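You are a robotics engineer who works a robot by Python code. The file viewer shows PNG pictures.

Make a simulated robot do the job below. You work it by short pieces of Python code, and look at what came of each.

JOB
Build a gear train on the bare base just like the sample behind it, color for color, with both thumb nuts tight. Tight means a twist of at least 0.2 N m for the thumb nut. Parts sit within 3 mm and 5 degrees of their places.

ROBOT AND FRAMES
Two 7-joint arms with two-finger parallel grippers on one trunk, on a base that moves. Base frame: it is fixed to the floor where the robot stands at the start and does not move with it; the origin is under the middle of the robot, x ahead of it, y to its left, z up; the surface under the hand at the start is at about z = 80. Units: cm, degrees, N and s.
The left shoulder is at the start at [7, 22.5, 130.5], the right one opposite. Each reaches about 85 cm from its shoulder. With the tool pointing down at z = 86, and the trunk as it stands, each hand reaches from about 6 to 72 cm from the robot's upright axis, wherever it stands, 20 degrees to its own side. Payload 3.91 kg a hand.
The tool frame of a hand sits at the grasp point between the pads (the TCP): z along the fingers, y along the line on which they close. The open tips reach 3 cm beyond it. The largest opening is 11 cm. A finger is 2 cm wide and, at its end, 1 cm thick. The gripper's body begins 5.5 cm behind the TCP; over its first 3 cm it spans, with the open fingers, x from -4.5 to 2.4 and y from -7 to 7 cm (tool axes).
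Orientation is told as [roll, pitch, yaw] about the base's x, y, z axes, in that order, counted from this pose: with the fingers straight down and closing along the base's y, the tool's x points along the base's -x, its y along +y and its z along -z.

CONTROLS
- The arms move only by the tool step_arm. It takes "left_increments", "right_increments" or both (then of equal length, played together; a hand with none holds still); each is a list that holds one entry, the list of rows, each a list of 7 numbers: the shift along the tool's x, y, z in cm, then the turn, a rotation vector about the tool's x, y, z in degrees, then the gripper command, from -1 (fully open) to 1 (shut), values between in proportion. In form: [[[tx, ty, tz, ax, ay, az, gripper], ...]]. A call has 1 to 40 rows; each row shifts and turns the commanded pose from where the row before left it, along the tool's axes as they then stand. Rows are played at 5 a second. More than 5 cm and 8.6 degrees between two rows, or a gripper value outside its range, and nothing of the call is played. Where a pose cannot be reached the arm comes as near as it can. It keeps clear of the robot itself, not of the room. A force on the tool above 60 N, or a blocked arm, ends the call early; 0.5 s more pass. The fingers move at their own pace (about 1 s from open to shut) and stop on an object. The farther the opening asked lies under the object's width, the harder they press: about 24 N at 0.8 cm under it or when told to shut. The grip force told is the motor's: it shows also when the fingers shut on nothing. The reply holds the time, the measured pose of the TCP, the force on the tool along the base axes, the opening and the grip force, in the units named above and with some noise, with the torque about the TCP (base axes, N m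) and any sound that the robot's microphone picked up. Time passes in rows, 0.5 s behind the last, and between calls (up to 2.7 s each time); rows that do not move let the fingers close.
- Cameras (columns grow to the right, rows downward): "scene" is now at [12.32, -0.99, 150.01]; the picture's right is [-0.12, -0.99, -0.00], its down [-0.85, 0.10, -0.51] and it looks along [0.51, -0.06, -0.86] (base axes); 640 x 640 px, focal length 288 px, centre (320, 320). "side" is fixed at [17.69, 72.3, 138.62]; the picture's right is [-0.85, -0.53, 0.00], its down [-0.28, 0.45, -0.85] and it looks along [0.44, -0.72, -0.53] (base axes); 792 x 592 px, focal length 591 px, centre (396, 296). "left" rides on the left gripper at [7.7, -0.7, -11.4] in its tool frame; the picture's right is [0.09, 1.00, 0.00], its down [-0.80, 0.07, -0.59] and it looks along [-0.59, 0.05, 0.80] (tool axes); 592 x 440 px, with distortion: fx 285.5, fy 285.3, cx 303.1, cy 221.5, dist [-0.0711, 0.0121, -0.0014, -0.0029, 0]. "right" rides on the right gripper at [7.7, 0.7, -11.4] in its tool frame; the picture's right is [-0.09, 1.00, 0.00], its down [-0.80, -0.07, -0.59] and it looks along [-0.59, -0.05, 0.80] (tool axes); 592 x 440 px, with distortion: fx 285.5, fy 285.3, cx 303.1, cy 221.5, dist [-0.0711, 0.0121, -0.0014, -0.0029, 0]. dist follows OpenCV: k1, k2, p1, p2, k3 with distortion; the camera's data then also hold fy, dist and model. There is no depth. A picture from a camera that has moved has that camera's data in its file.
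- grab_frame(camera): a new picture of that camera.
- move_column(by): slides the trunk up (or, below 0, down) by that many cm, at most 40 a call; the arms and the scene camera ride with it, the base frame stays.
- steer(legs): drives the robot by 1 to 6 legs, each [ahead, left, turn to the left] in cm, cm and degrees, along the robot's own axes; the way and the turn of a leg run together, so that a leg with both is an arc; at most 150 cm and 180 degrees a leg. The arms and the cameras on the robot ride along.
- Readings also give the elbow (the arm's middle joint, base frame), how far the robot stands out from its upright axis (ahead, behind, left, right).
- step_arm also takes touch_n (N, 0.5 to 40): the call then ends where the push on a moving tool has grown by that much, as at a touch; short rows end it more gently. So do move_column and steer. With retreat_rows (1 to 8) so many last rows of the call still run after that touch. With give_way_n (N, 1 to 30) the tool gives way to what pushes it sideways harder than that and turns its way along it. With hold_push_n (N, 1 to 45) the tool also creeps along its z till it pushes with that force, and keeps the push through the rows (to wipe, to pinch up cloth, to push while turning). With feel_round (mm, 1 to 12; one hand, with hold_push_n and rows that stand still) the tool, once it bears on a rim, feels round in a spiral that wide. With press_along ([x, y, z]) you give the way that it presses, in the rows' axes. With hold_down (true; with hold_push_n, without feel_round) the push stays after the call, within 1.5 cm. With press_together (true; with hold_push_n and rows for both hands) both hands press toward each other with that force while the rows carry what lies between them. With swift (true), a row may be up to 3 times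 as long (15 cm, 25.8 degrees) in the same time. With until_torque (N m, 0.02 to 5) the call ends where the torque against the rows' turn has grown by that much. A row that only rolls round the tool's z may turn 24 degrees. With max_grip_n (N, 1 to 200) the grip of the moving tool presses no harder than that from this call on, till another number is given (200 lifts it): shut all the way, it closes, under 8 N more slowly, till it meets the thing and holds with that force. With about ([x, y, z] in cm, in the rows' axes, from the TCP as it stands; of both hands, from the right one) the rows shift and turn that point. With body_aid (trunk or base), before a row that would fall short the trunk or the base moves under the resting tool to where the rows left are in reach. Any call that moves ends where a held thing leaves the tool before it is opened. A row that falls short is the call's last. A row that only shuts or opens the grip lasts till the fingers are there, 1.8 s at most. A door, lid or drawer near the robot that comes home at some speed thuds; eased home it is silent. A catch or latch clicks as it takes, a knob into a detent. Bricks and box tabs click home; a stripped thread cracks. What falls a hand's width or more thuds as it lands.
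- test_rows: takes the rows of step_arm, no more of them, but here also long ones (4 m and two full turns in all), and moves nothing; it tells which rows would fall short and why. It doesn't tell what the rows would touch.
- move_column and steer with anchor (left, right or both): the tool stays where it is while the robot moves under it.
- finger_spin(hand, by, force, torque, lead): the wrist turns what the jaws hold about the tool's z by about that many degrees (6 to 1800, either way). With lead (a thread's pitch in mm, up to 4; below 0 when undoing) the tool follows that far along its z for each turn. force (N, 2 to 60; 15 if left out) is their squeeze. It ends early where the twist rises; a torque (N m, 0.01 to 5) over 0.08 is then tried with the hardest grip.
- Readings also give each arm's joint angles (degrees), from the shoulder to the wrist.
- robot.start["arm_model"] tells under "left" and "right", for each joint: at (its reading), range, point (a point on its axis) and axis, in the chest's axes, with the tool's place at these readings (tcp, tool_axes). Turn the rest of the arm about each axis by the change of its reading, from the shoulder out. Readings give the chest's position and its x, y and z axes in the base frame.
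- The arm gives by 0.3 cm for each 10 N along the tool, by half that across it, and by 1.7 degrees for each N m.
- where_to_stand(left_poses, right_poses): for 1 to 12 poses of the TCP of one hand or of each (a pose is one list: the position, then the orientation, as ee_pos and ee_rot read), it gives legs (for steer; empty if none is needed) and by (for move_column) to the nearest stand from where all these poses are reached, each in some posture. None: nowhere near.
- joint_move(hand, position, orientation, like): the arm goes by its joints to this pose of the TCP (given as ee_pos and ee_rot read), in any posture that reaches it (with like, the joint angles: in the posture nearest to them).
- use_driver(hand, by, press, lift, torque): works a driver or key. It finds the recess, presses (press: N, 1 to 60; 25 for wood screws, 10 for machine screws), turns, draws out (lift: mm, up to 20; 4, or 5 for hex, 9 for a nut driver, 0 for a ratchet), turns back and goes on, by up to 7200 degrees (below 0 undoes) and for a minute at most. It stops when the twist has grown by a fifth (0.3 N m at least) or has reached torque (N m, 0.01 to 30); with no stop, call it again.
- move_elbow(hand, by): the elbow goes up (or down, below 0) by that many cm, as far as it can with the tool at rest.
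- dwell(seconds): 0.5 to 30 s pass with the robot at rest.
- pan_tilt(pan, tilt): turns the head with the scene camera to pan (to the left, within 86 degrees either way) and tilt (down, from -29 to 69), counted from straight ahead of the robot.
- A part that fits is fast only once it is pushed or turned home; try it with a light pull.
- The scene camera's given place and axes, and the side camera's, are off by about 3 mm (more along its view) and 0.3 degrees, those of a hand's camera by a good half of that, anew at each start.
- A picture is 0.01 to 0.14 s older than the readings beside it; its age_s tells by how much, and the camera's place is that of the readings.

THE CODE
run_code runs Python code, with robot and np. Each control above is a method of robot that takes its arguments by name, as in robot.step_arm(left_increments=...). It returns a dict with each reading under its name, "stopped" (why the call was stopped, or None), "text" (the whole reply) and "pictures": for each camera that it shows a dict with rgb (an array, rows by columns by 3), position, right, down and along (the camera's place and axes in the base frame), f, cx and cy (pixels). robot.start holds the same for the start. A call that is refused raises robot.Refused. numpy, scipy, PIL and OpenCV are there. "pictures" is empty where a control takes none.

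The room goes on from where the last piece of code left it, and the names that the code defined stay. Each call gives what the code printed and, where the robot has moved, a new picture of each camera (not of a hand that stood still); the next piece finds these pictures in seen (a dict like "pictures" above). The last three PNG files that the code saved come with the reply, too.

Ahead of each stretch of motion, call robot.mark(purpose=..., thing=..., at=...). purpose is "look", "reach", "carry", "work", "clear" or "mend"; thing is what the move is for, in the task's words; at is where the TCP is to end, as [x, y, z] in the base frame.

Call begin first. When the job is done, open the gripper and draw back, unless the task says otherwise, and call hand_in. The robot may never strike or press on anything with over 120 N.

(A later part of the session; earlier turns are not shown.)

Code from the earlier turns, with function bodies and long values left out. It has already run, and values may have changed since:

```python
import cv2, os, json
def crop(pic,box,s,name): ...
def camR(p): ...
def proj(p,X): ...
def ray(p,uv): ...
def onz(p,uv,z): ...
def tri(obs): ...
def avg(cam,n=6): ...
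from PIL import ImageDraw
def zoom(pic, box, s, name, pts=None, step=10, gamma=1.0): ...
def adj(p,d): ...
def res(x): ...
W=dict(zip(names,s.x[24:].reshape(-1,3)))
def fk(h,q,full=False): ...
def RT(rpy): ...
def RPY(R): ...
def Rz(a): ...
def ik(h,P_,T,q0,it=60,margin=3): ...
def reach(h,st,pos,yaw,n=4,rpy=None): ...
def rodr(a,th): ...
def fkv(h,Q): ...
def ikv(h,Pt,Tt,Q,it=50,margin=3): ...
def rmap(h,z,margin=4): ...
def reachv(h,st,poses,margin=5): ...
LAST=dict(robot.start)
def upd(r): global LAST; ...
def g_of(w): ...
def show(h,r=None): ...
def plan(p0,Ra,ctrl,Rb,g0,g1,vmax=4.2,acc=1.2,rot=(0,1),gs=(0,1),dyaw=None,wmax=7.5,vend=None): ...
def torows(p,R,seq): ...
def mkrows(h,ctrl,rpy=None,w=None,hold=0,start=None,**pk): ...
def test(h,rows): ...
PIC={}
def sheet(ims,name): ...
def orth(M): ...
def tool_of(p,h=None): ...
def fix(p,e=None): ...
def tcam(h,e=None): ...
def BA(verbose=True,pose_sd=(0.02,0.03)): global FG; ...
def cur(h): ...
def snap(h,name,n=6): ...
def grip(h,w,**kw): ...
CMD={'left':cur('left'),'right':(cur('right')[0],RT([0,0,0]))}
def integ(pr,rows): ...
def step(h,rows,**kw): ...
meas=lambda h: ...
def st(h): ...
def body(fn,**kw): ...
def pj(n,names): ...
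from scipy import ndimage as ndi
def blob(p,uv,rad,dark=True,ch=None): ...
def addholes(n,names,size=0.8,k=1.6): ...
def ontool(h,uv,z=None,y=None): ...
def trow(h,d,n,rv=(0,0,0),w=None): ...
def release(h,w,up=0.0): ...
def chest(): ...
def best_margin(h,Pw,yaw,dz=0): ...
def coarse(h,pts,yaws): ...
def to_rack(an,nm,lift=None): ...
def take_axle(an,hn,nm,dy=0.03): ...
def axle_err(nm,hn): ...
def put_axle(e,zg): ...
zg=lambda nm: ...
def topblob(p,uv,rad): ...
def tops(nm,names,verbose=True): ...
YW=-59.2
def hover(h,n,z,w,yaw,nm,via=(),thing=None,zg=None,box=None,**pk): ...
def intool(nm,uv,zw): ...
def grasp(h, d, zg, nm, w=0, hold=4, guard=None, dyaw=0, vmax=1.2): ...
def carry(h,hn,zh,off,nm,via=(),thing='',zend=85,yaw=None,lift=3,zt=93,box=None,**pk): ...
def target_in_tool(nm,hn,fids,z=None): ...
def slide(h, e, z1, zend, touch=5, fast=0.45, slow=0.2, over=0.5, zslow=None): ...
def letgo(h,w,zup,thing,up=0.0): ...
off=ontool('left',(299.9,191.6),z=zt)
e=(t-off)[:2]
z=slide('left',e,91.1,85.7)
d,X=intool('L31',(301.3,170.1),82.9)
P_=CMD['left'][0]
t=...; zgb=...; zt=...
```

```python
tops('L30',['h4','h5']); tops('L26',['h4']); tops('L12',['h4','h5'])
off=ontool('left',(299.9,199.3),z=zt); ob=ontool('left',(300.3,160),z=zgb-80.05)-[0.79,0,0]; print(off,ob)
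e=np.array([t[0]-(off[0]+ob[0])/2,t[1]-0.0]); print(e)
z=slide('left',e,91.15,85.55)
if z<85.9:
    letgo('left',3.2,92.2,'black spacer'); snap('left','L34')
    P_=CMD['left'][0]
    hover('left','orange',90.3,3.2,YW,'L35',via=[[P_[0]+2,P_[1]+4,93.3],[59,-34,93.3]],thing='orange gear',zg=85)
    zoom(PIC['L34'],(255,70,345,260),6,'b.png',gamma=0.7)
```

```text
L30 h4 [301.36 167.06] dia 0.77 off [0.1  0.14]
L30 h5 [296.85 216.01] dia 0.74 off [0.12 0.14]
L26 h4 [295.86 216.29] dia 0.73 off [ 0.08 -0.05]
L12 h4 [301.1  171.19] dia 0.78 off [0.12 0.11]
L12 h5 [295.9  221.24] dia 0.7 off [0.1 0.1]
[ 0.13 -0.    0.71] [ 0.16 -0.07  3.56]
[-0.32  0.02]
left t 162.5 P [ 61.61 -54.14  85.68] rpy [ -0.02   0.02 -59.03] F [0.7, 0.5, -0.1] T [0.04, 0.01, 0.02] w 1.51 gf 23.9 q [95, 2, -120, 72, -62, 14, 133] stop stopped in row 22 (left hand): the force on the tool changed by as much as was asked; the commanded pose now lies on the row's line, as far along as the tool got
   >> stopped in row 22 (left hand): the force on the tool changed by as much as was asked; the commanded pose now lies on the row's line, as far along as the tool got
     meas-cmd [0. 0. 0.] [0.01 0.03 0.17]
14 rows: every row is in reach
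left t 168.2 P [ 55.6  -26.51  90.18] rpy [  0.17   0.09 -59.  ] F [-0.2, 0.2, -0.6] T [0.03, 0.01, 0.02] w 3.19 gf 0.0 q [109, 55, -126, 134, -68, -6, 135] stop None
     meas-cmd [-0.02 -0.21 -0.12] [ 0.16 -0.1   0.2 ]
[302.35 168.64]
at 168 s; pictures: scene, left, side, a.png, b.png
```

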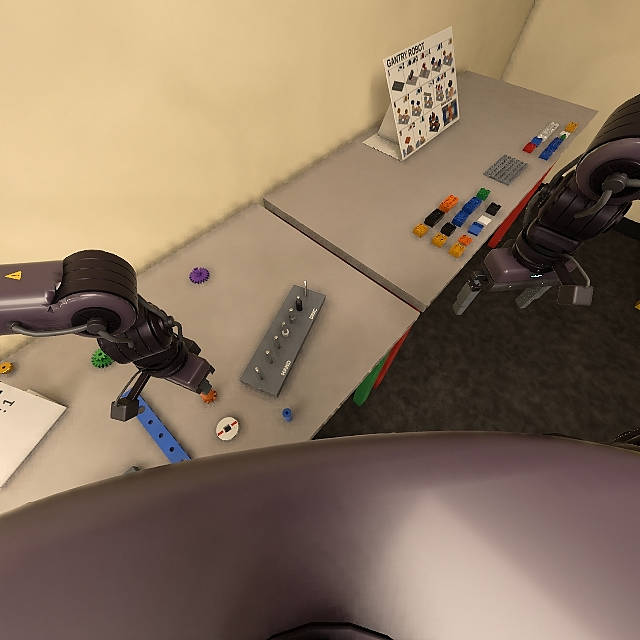

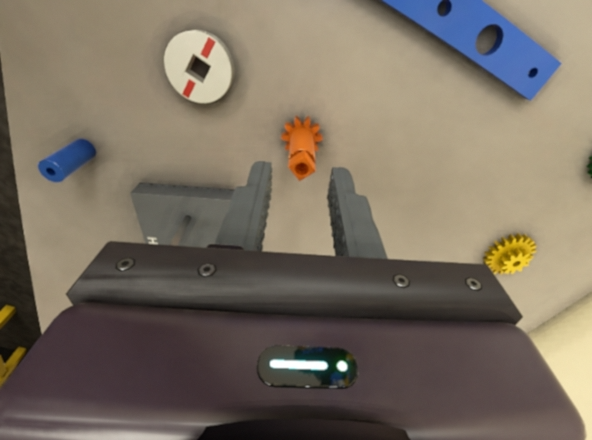

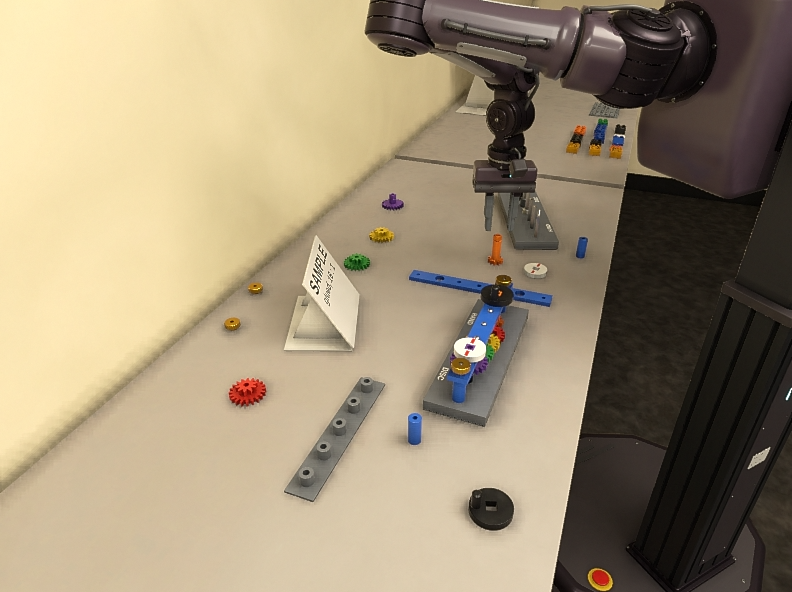

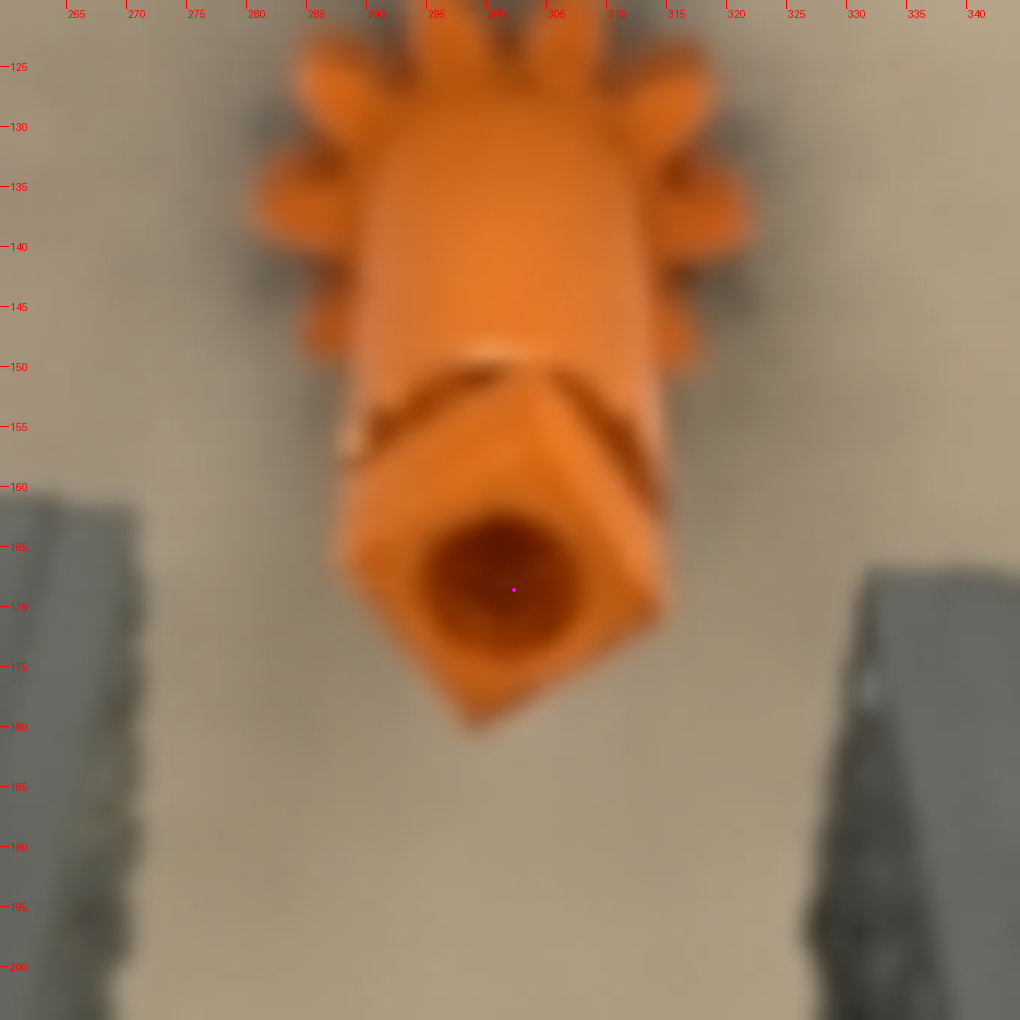

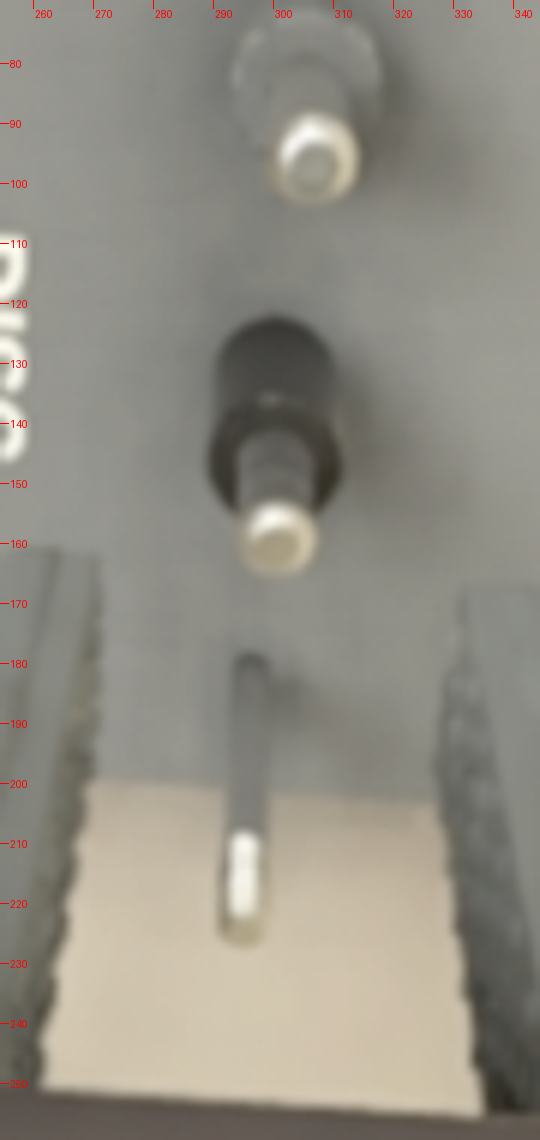

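```python
d,X=intool('L35',(301.1,168.2),86.0); print(d,X)
grasp('left',d,85.2,'L36',vmax=1.6)
P_=CMD['left'][0]
if 1.3<LAST['left_width']<1.9:
    zgb=cur('left')[0][2]; zt=zgb-86.0
    carry('left','h1',93.3,(0,0),'L37',via=[[60,-32,92],[58,-38.5,94.6]],thing='orange gear',zend=87.2,zt=94.6,lift=3)
    zoom(PIC['L37'],(265,125,335,235),10,'b.png',proj(tcam('left'),[0,0,zt]),gamma=0.7,step=5); print(proj(tcam('left'),[0,0,zt]))
```

```text
[0.14 0.04 4.18] [ 55.57 -26.35  86.  ]
left t 171.2 P [ 55.51 -26.38  85.38] rpy [ -0.01   0.18 -59.07] F [-0.2, -0.3, -1.1] T [-0.01, 0.01, 0.03] w 1.64 gf 24.6 q [95, 55, -122, 128, -65, -15, 130] stop None
     meas-cmd [-0.08 -0.23  0.06] [0.15 0.1  0.13]
14 rows: every row is in reach
left t 174.1 P [ 53.8  -41.18  93.23] rpy [  0.11   0.18 -59.01] F [-0.2, 0.4, -0.6] T [0.0, 0.07, 0.02] w 1.64 gf 24.4 q [103, 26, -111, 116, -72, 4, 150] stop None
     meas-cmd [ 0.03 -0.24 -0.07] [ 0.21 -0.    0.19]
[299.49 216.82]
at 174 s; pictures: scene, left, side, a.png, b.png
```

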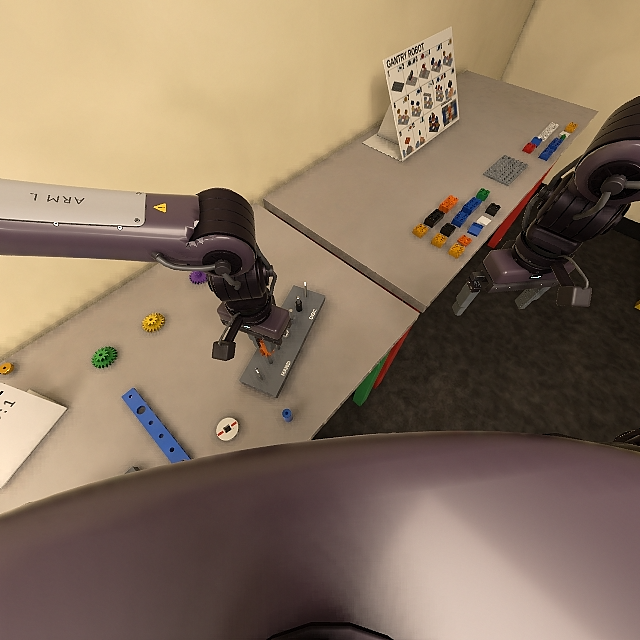

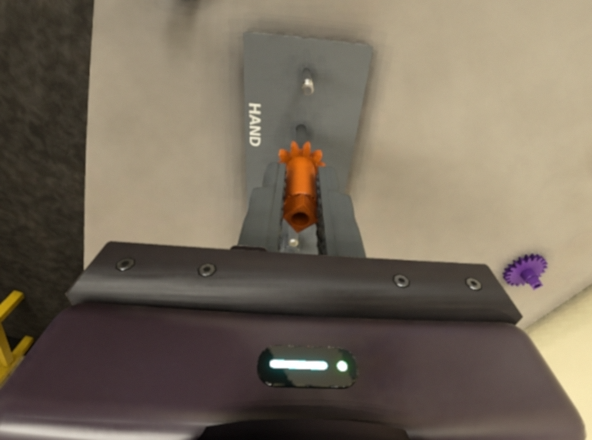

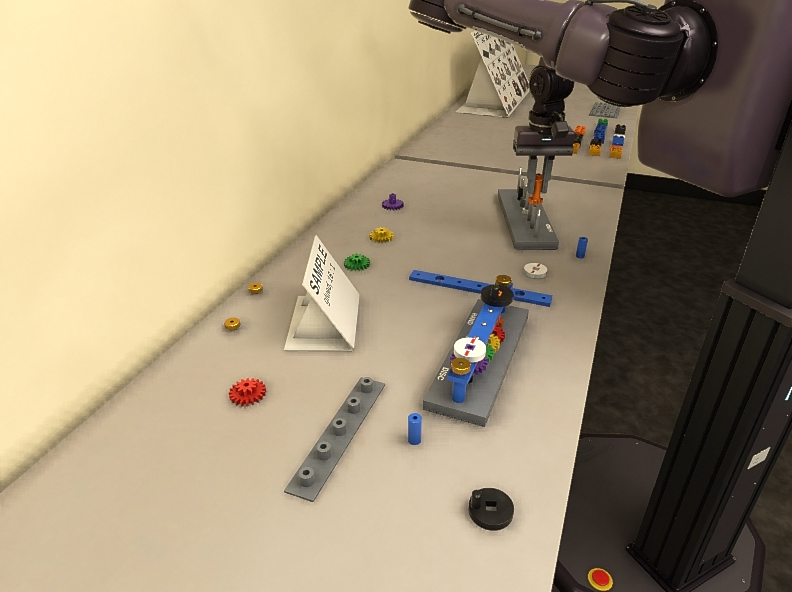

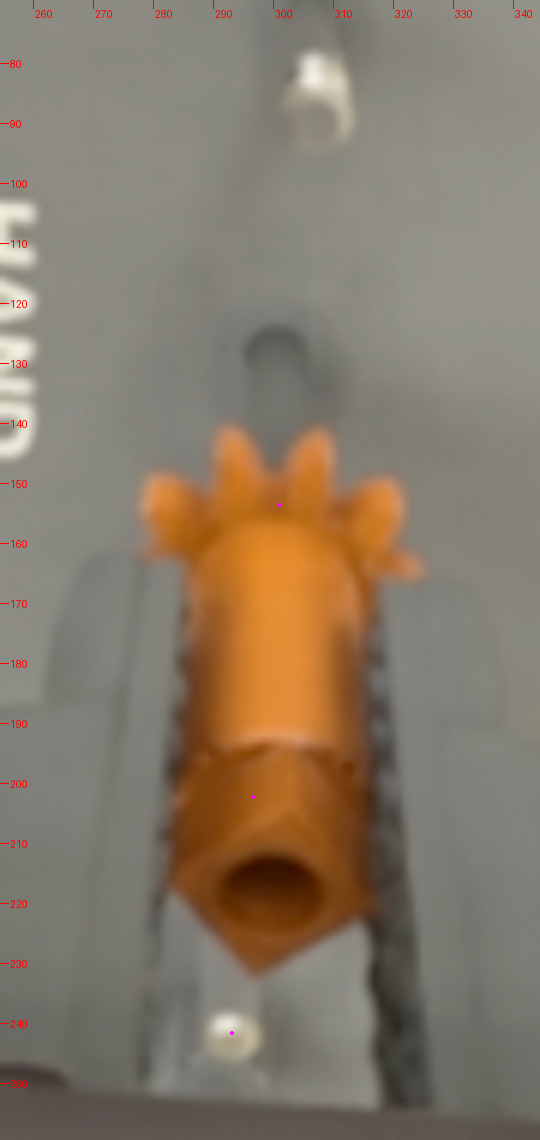

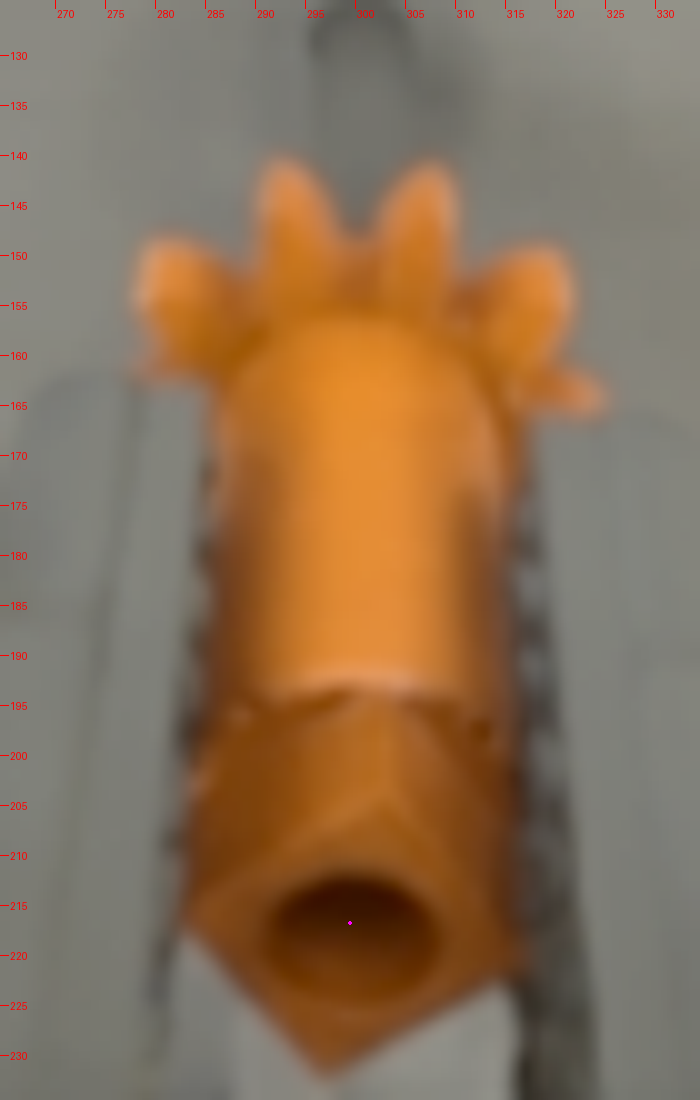

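```python
p=PIC['L37'];q=fix(p)
print('stud off',onz(q,(306.7,90.0),88.2)-W['sHt']); 
for nm in('L21',): print(nm,'stud',onz(fix(PIC[nm]),(304.7,103.3),88.2)-W['sHt'])
t=target_in_tool('L37','h1',['h3'])
off=ontool('left',(299.7,218.4),z=zt); print(off)
P_,R=tool_of(p); hb=R.T@(onz(q,(300.3,123.9),82.0)-P_)-[0.41,0,0]; print('hole from its rim',hb)
e=np.array([(t[0]+hb[0])/2-off[0],(t[1]+hb[1])/2-off[1]+0.02]); print(e)
```

```text
stud off [-0.03 -0.09 -0.02]
L21 stud [-0.    0.07 -0.02]
L37 h3 [293.3  241.92] dia 0.77 off [ 0.03 -0.02]
target in tool [0.15 0.01 6.23]
[-0.09  0.02 -0.62]
hole from its rim [ 0.15 -0.08 11.23]
[ 0.24 -0.03]
at 174 s; pictures: none, as the robot has not moved
```

```python
z=slide('left',e,92.75,87.33)
if z<87.7:
    snap('left','L38'); letgo('left',4.4,92.6,'orange gear'); snap('left','L39')
    zoom(PIC['L39'],(260,100,340,200),11,'b.png',gamma=0.8,step=5)
```

```text
left t 178.9 P [ 53.64 -40.74  87.34] rpy [  0.07   0.18 -59.07] F [0.5, -0.2, -0.4] T [-0.01, -0.01, -0.03] w 1.64 gf 23.6 q [97, 25, -116, 113, -66, -2, 147] stop stopped in row 21 (left hand): the force on the tool changed by as much as was asked; the commanded pose now lies on the row's line, as far along as the tool got
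   >> stopped in row 21 (left hand): the force on the tool changed by as much as was asked; the commanded pose now lies on the row's line, as far along as the tool got
     meas-cmd [0. 0. 0.] [0.19 0.03 0.13]
at 182 s; pictures: scene, left, side, b.png
```

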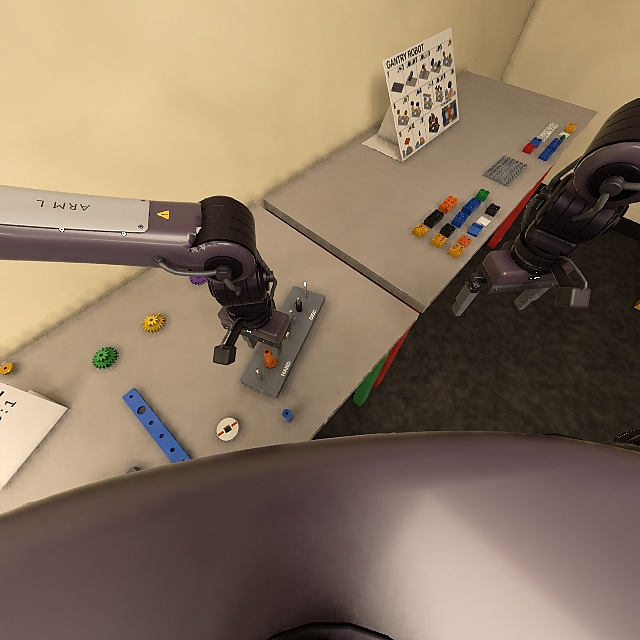

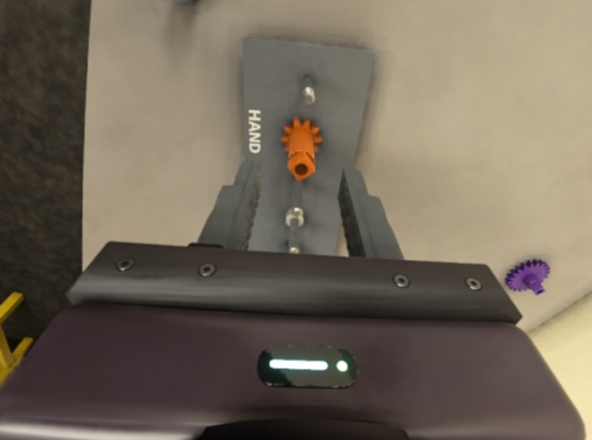

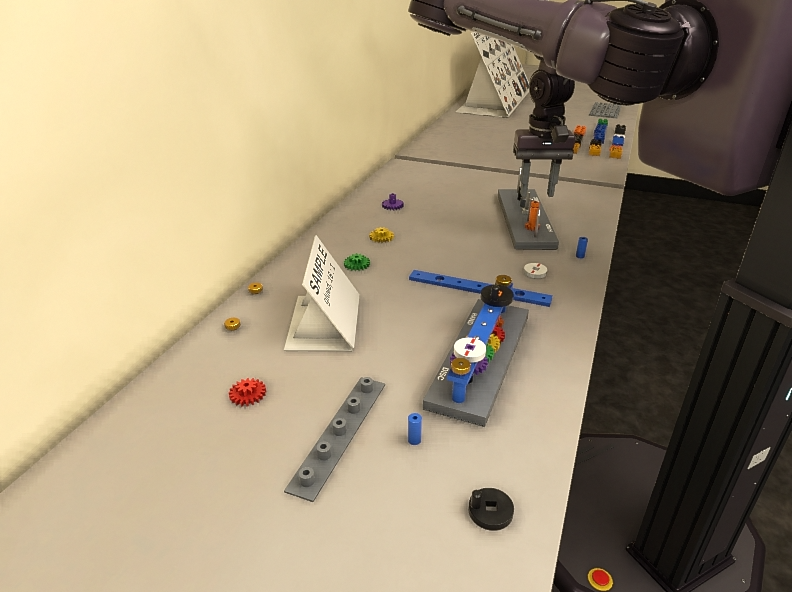

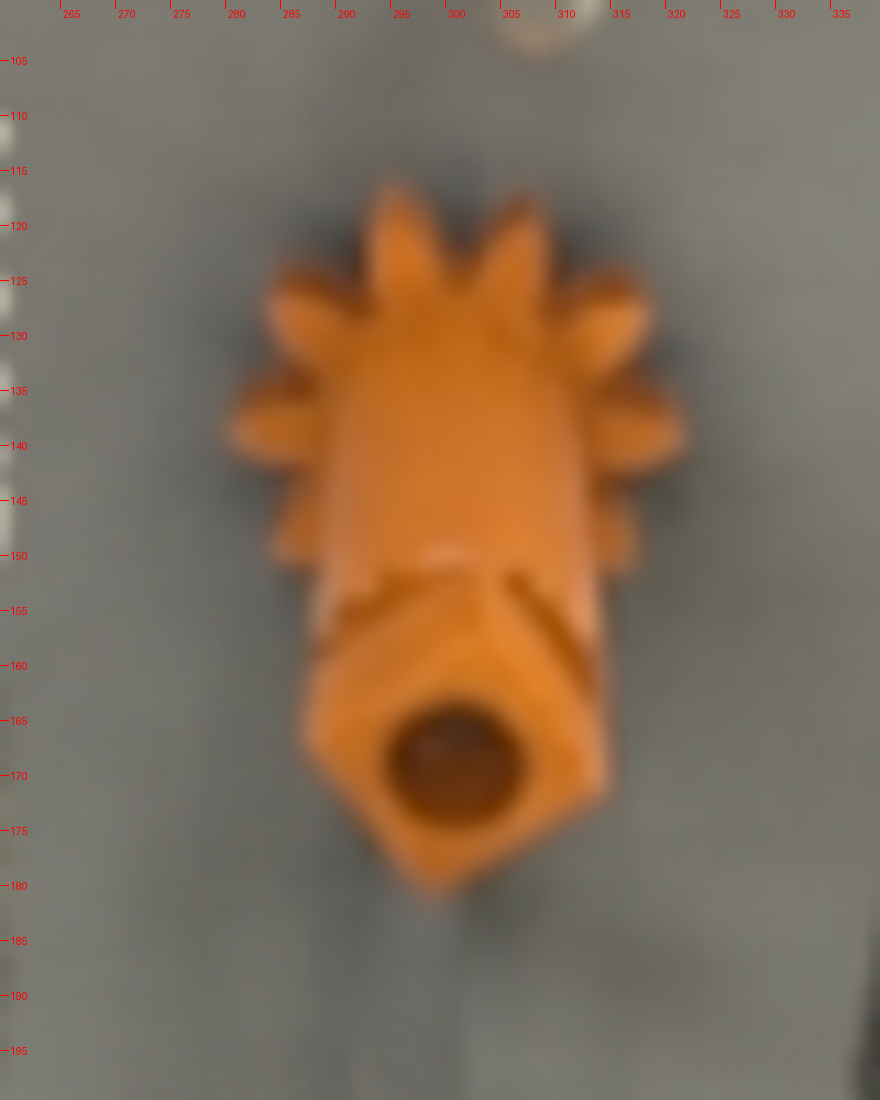

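```python
PROF={10:([0.97,1.27,1.53],[0.19,0.16,0.04]),20:([2.24,2.54,2.80],[0.21,0.16,0.05])}
def outline(N,ph,prof=None):
    rs,hw=prof or PROF[N]; pts=[]
    for k in range(N):
        a=np.radians(ph)+2*np.pi*k/N
        for r_,w_,s_ in [(r_,w_,-1) for r_,w_ in zip(rs,hw)]+[(r_,w_,1) for r_,w_ in zip(rs[::-1],hw[::-1])]:
            b=a+s_*w_/r_; pts.append((r_*np.cos(b),r_*np.sin(b)))
    return np.array(pts)
def sil(q,box,layers,ss=6):
    im=np.zeros(((box[3]-box[1])*ss,(box[2]-box[0])*ss),np.uint8)
    for xy,z0,z1 in layers:
        for z in np.linspace(z0,z1,max(2,int(abs(z1-z0)/0.08))):
            uv=(proj(q,np.c_[xy,np.full(len(xy),z)])+.5-box[:2])*ss-.5
            cv2.fillPoly(im,[np.round(uv*16).astype(np.int32)],255,shift=4)
    return ndi.gaussian_filter(cv2.resize(im,None,fx=1/ss,fy=1/ss,interpolation=cv2.INTER_AREA)/255.,0.8)
def colmask(p,col):
    a=p['rgb'].astype(float)+4; s=a.sum(2); r,g,b=a[...,0]/s,a[...,1]/s,a[...,2]/s
    m={'orange':(r-0.42)/0.13,'red':(r-g-0.10)/0.25,'yellow':np.minimum((0.26-b)/0.12,(g-0.30)/0.04),'green':(g-0.36)/0.13,'purple':(b-g+0.02)/0.14}[col]
    return np.clip(m,0,1)
def circ(r_): a=np.linspace(0,2*np.pi,40); return r_*np.c_[np.cos(a),np.sin(a)]
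def gearfit(nm,col,N,c,z0,z1,extra=(),sector=None,rin=None,fitxy=True,name='b.png',ph0=None,s=8,occl=None):
    p=PIC[nm];q=fix(p); c=np.array(c[:2],float); rt=PROF[N][0][2]; rin=rin or PROF[N][0][0]-0.15
    uv=proj(q,np.c_[c+circ(rt+0.7),np.full(40,z1)]); box=np.r_[np.maximum(0,uv.min(0)-4),np.minimum([592,440],uv.max(0)+4)].astype(int)
    M=colmask(p,col)[box[1]:box[3],box[0]:box[2]]
    vv,uu=np.mgrid[box[1]:box[3],box[0]:box[2]]; X=onz(q,np.c_[uu.ravel(),vv.ravel()],(z0+z1)/2)[:,:2]-c
    rr=np.hypot(*X.T).reshape(M.shape); an=np.degrees(np.arctan2(X[:,1],X[:,0])).reshape(M.shape)
    ok=(rr>rin)&(rr<rt+0.5)
    if sector is not None: ok&=np.abs((an-sector[0]+180)%360-180)<sector[1]
    if occl is not None: ok&=~occl(uu,vv)
    def mod(x): return sil(q,box,[(outline(N,x[0])+c+x[1:3],z0,z1)]+[(xy+c+x[1:3],a,b) for xy,a,b in extra])
    def f(x): return (mod(x)-M)[ok]
    phs=np.arange(0,360/N,360/N/12); cost=[(f(np.array([a,0,0]))**2).sum() for a in phs]
    x=np.array([phs[np.argmin(cost)] if ph0 is None else ph0,0,0.])
    for it in range(6):
        r0=f(x); hs=[1.0*10/N,0.04,0.04][:3 if fitxy else 1]
        J=np.array([(f(x+h_*np.eye(3)[i])-f(x-h_*np.eye(3)[i]))/(2*h_) for i,h_ in enumerate(hs)]).T
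        x[:len(hs)]-=np.linalg.lstsq(J,r0,rcond=None)[0]
    print(nm,col,N,'phase',round(x[0]%(360/N),2),'centre',c+x[1:],'shift',x[1:],'rms',np.sqrt((f(x)**2).mean()).round(3))
    im=zoom(p,tuple(box),s,None); d=ImageDraw.Draw(im); xy=outline(N,x[0])+c+x[1:3]
    uv=(proj(q,np.c_[xy,np.full(len(xy),z1)])+.5-box[:2])*s; d.line([tuple(a) for a in uv]+[tuple(uv[0])],fill=(0,255,255),width=1)
    if name: im.save(name)
    gearfit.im=im
    return x[0]%(360/N),c+x[1:]
ph_or,c_=gearfit('L39','orange',10,W['h1'],82.0,82.8,extra=[(circ(0.85),82,86.6)],sector=(YW+180,105)); i1=gearfit.im
print(W['green'],W['yellow'],W['red'])
gearfit('L22','green',20,W['green'],80.0,80.8,sector=(190,90),s=6); i2=gearfit.im
gearfit('L27','green',20,W['green'],80.0,80.8,sector=(100,70)); i3=gearfit.im
sheet([i1,i2,i3],'b.png')
P_=CMD['left'][0]
hover('left','red',86.6,4.4,-10,'L40',via=[[P_[0]+4,P_[1]+2,92.8],[68,-25,92.3],[65.5,0,92.3],[58.5,13,92.3],[62,26,92]],thing='red gear',zg=83.9,box=(245,105,355,215),rot=(0.05,.85))
```

```text
L39 orange 10 phase 35.27 centre [ 53.71 -40.84] shift [-0.02  0.14] rms 0.163
[ 78.85 -10.95  81.75] [ 81.04 -23.47  81.75] [70.57 28.66 81.75]
L22 green 20 phase 8.17 centre [ 78.83 -11.08] shift [-0.02 -0.13] rms 0.192
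L27 green 20 phase 7.91 centre [ 78.87 -11.05] shift [ 0.02 -0.1 ] rms 0.126
26 rows: every row is in reach
left t 187.6 P [70.29 28.56 86.35] rpy [-0.16 -0.01 -9.96] F [0.1, -0.4, 0.6] T [0.01, 0.0, 0.0] w 4.42 gf 0.0 q [64, 100, -100, 57, -61, 23, 73] stop None
     meas-cmd [-0.28 -0.1  -0.25] [-0.16  0.02  0.04]
[302.55 171.18]
at 188 s; pictures: scene, left, side, a.png
```

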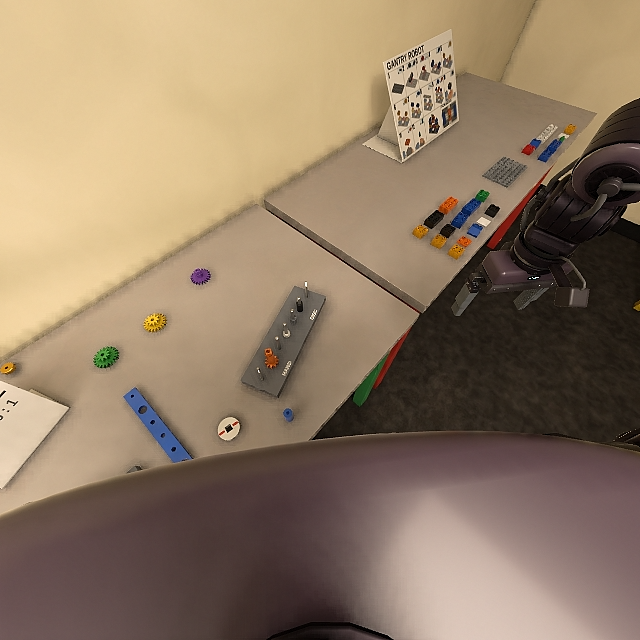

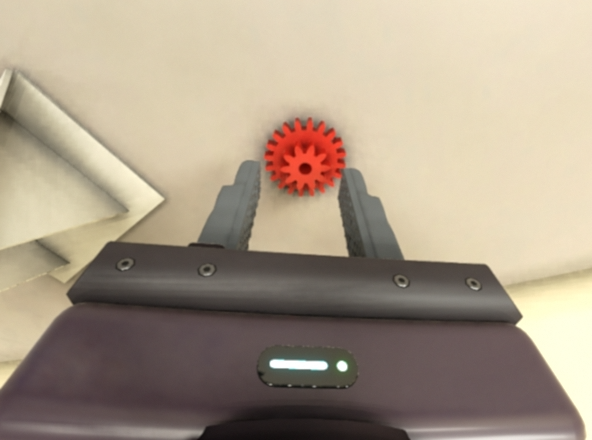

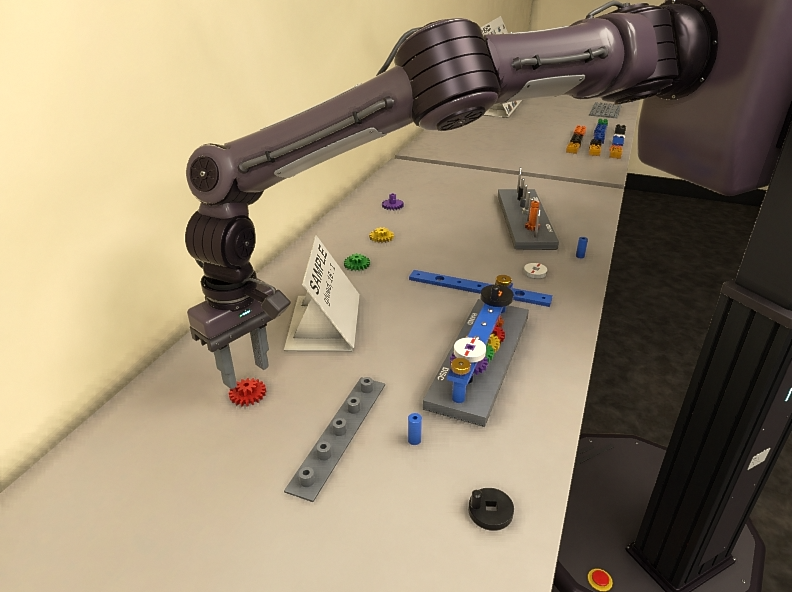

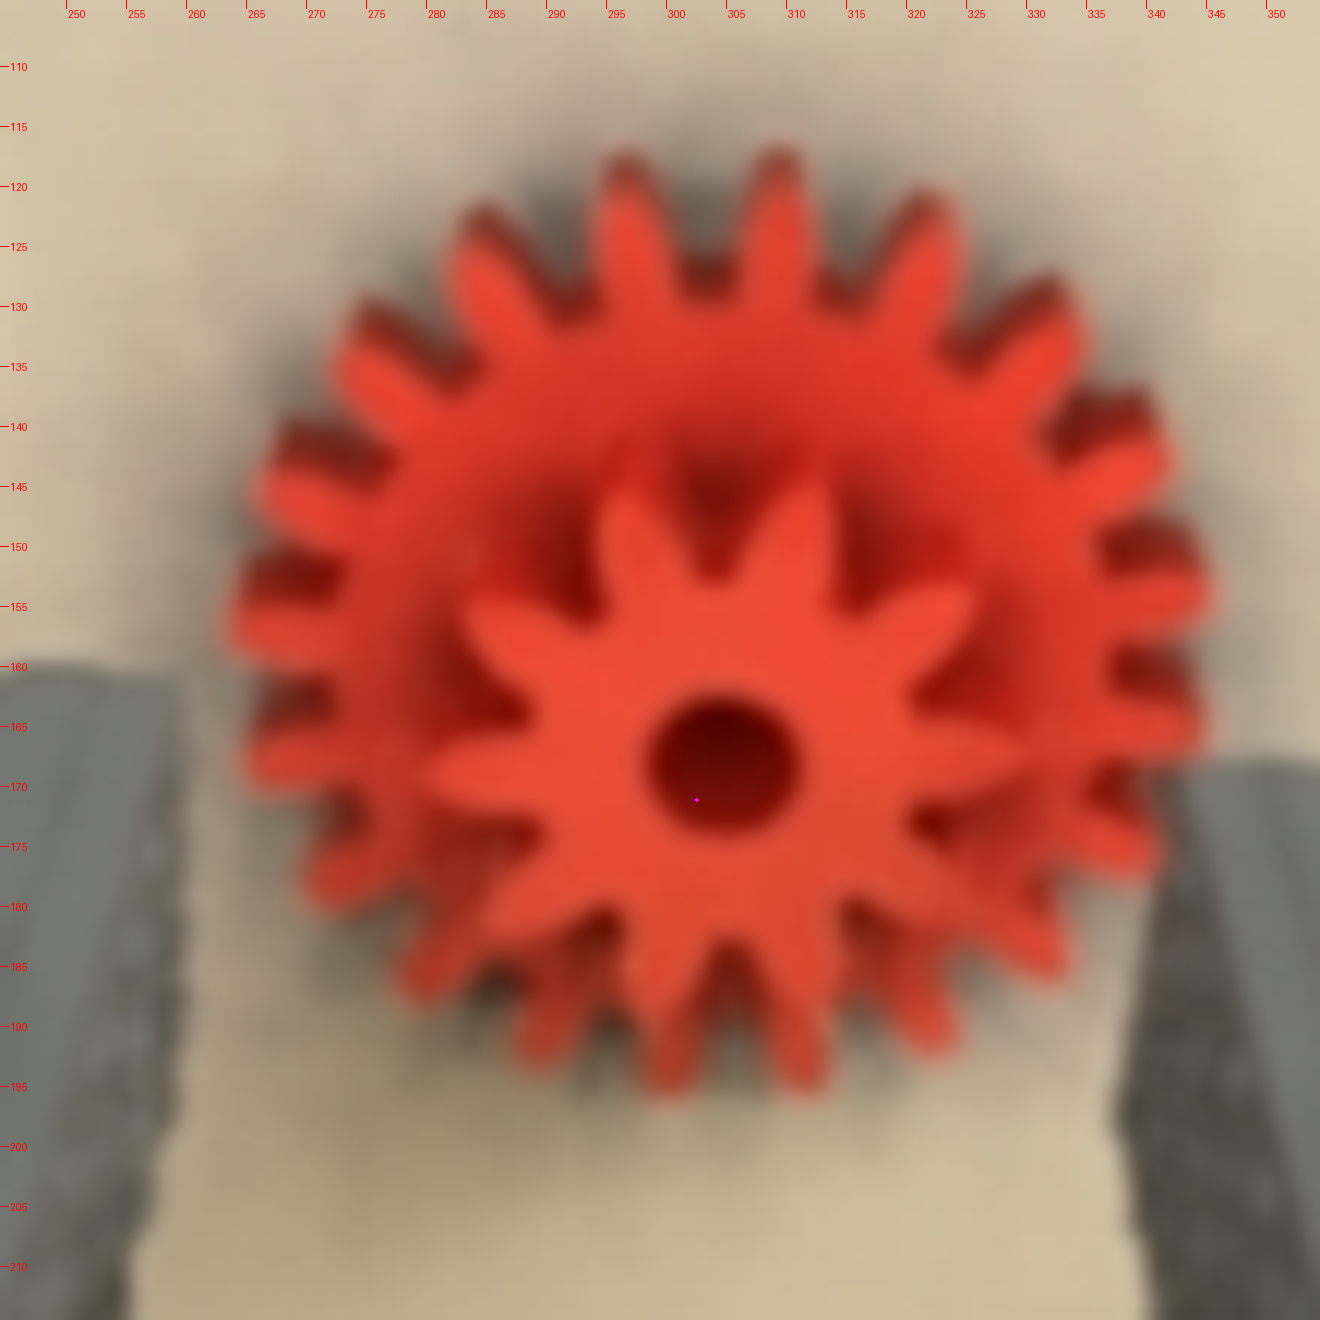

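```python
d,X=intool('L40',(304.7,168.3),81.8); print(d,X)
ph,c=gearfit('L40','red',20,X,80.0,80.8,sector=(170,120))
T=onz(fix(PIC['L40']),[(279.5,169),(330,167.5),(296.3,144.5),(312.5,144),(283,154.5),(326,153.3)],81.8)[:,:2]-X[:2]
print(np.hypot(*T.T),np.degrees(np.arctan2(T[:,1],T[:,0]))%36)
i0=gearfit.im; sheet([i0,i1,i2],'b.png')
```

```text
[-0.02  0.28  4.55] [70.36 28.81 81.8 ]
L40 red 20 phase 6.28 centre [70.5  28.81] shift [ 0.13 -0.01] rms 0.195
[1.55 1.55 1.61 1.63 1.58 1.6 ] [14.77 15.15 12.86 14.82 14.07 14.88]
at 188 s; pictures: none, as the robot has not moved
```

View /workdir/runs/start0/b.png

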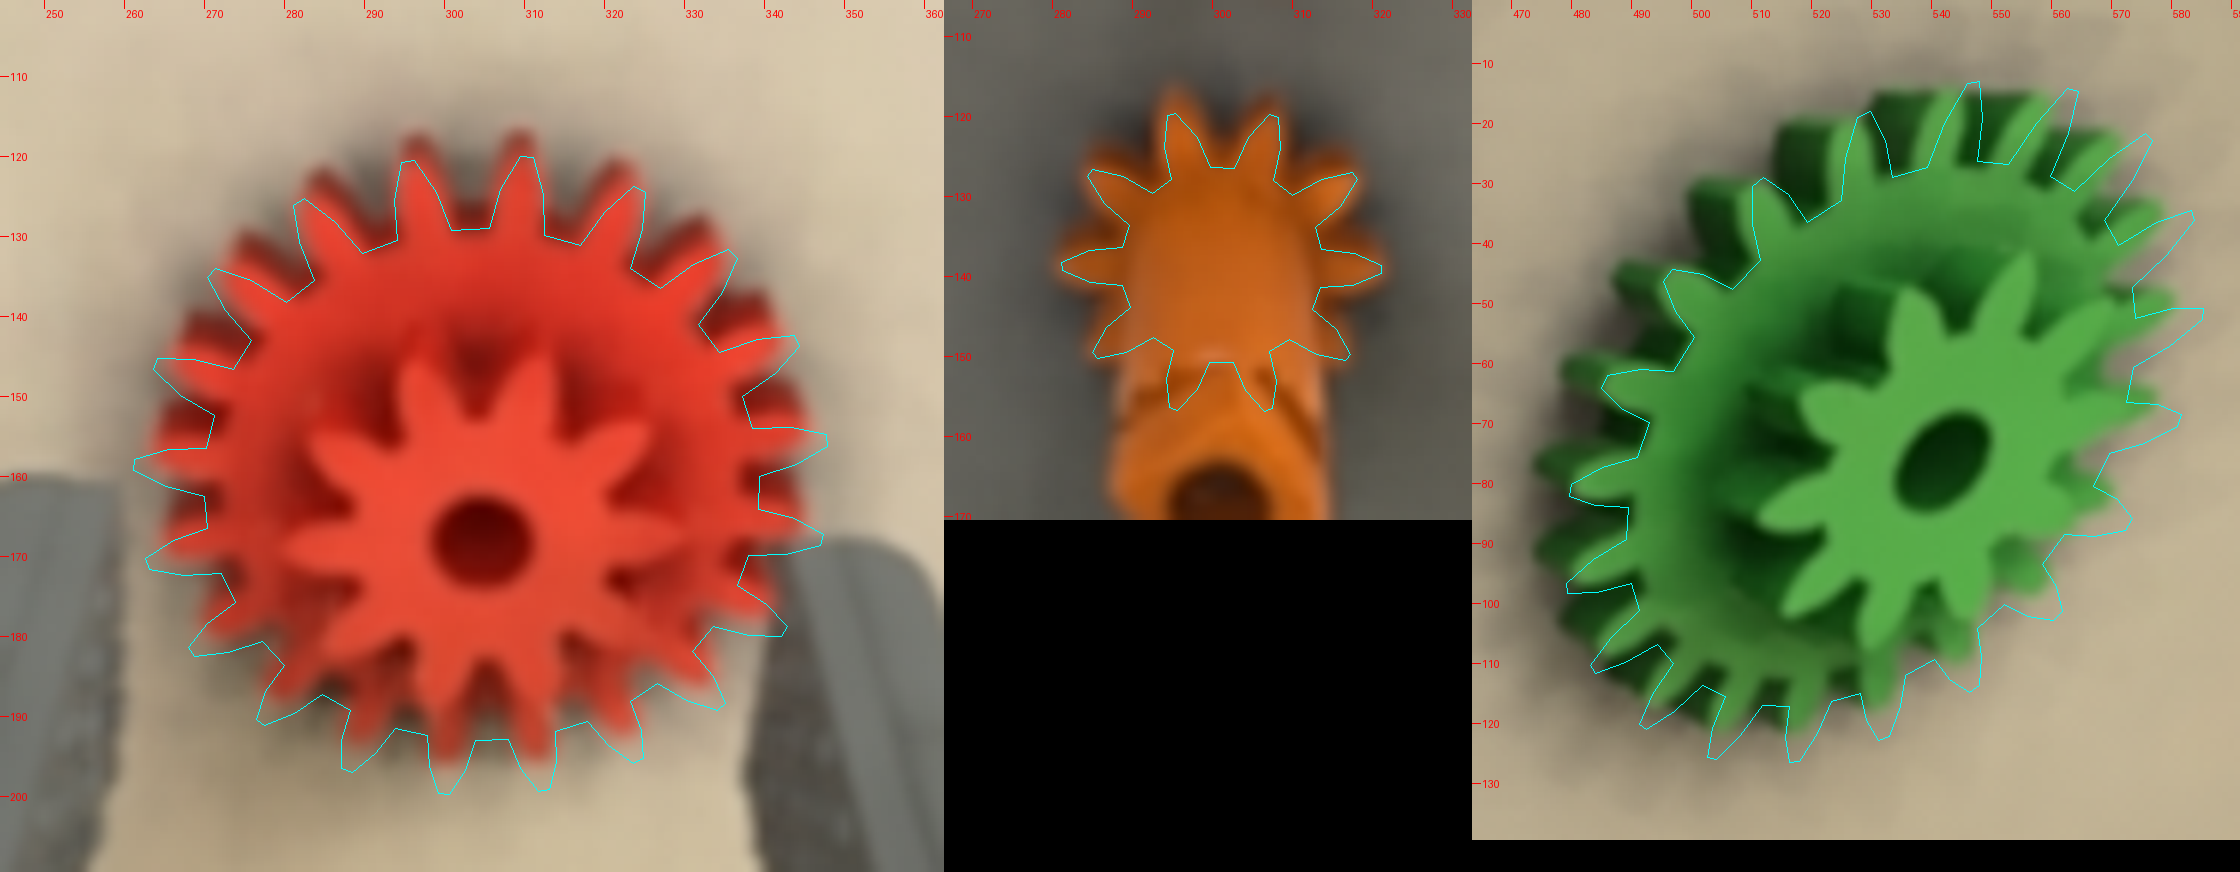

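```python
PROF={10:([1.0,1.3,1.6],[0.22,0.19,0.05]),20:([2.10,2.42,2.68],[0.21,0.175,0.07])}
ph,c=gearfit('L40','red',20,X,80.0,80.8,sector=(170,120))
ph_or,c_=gearfit('L39','orange',10,W['h1'],82.0,82.8,extra=[(circ(0.85),82,86.6)],sector=(YW+180,105))
grasp('left',d,83.95,'L41',dyaw=-11.5,guard=5)
zoom(PIC['L41'],(245,115,355,225),11,'a.png',step=5)
```

```text
L40 red 20 phase 6.38 centre [70.43 28.81] shift [0.07 0.  ] rms 0.095
L39 orange 10 phase 34.93 centre [ 53.72 -40.88] shift [-0.   0.1] rms 0.139
left t 190.8 P [70.36 28.79 83.92] rpy [ -0.17  -0.16 -21.47] F [0.1, 0.2, -0.4] T [0.02, -0.02, -0.01] w 2.87 gf 24.1 q [60, 97, -104, 54, -54, 27, 65] stop None
     meas-cmd [-0.28 -0.14 -0.28] [-0.21 -0.08  0.03]
at 191 s; pictures: scene, left, side, b.png, a.png
```

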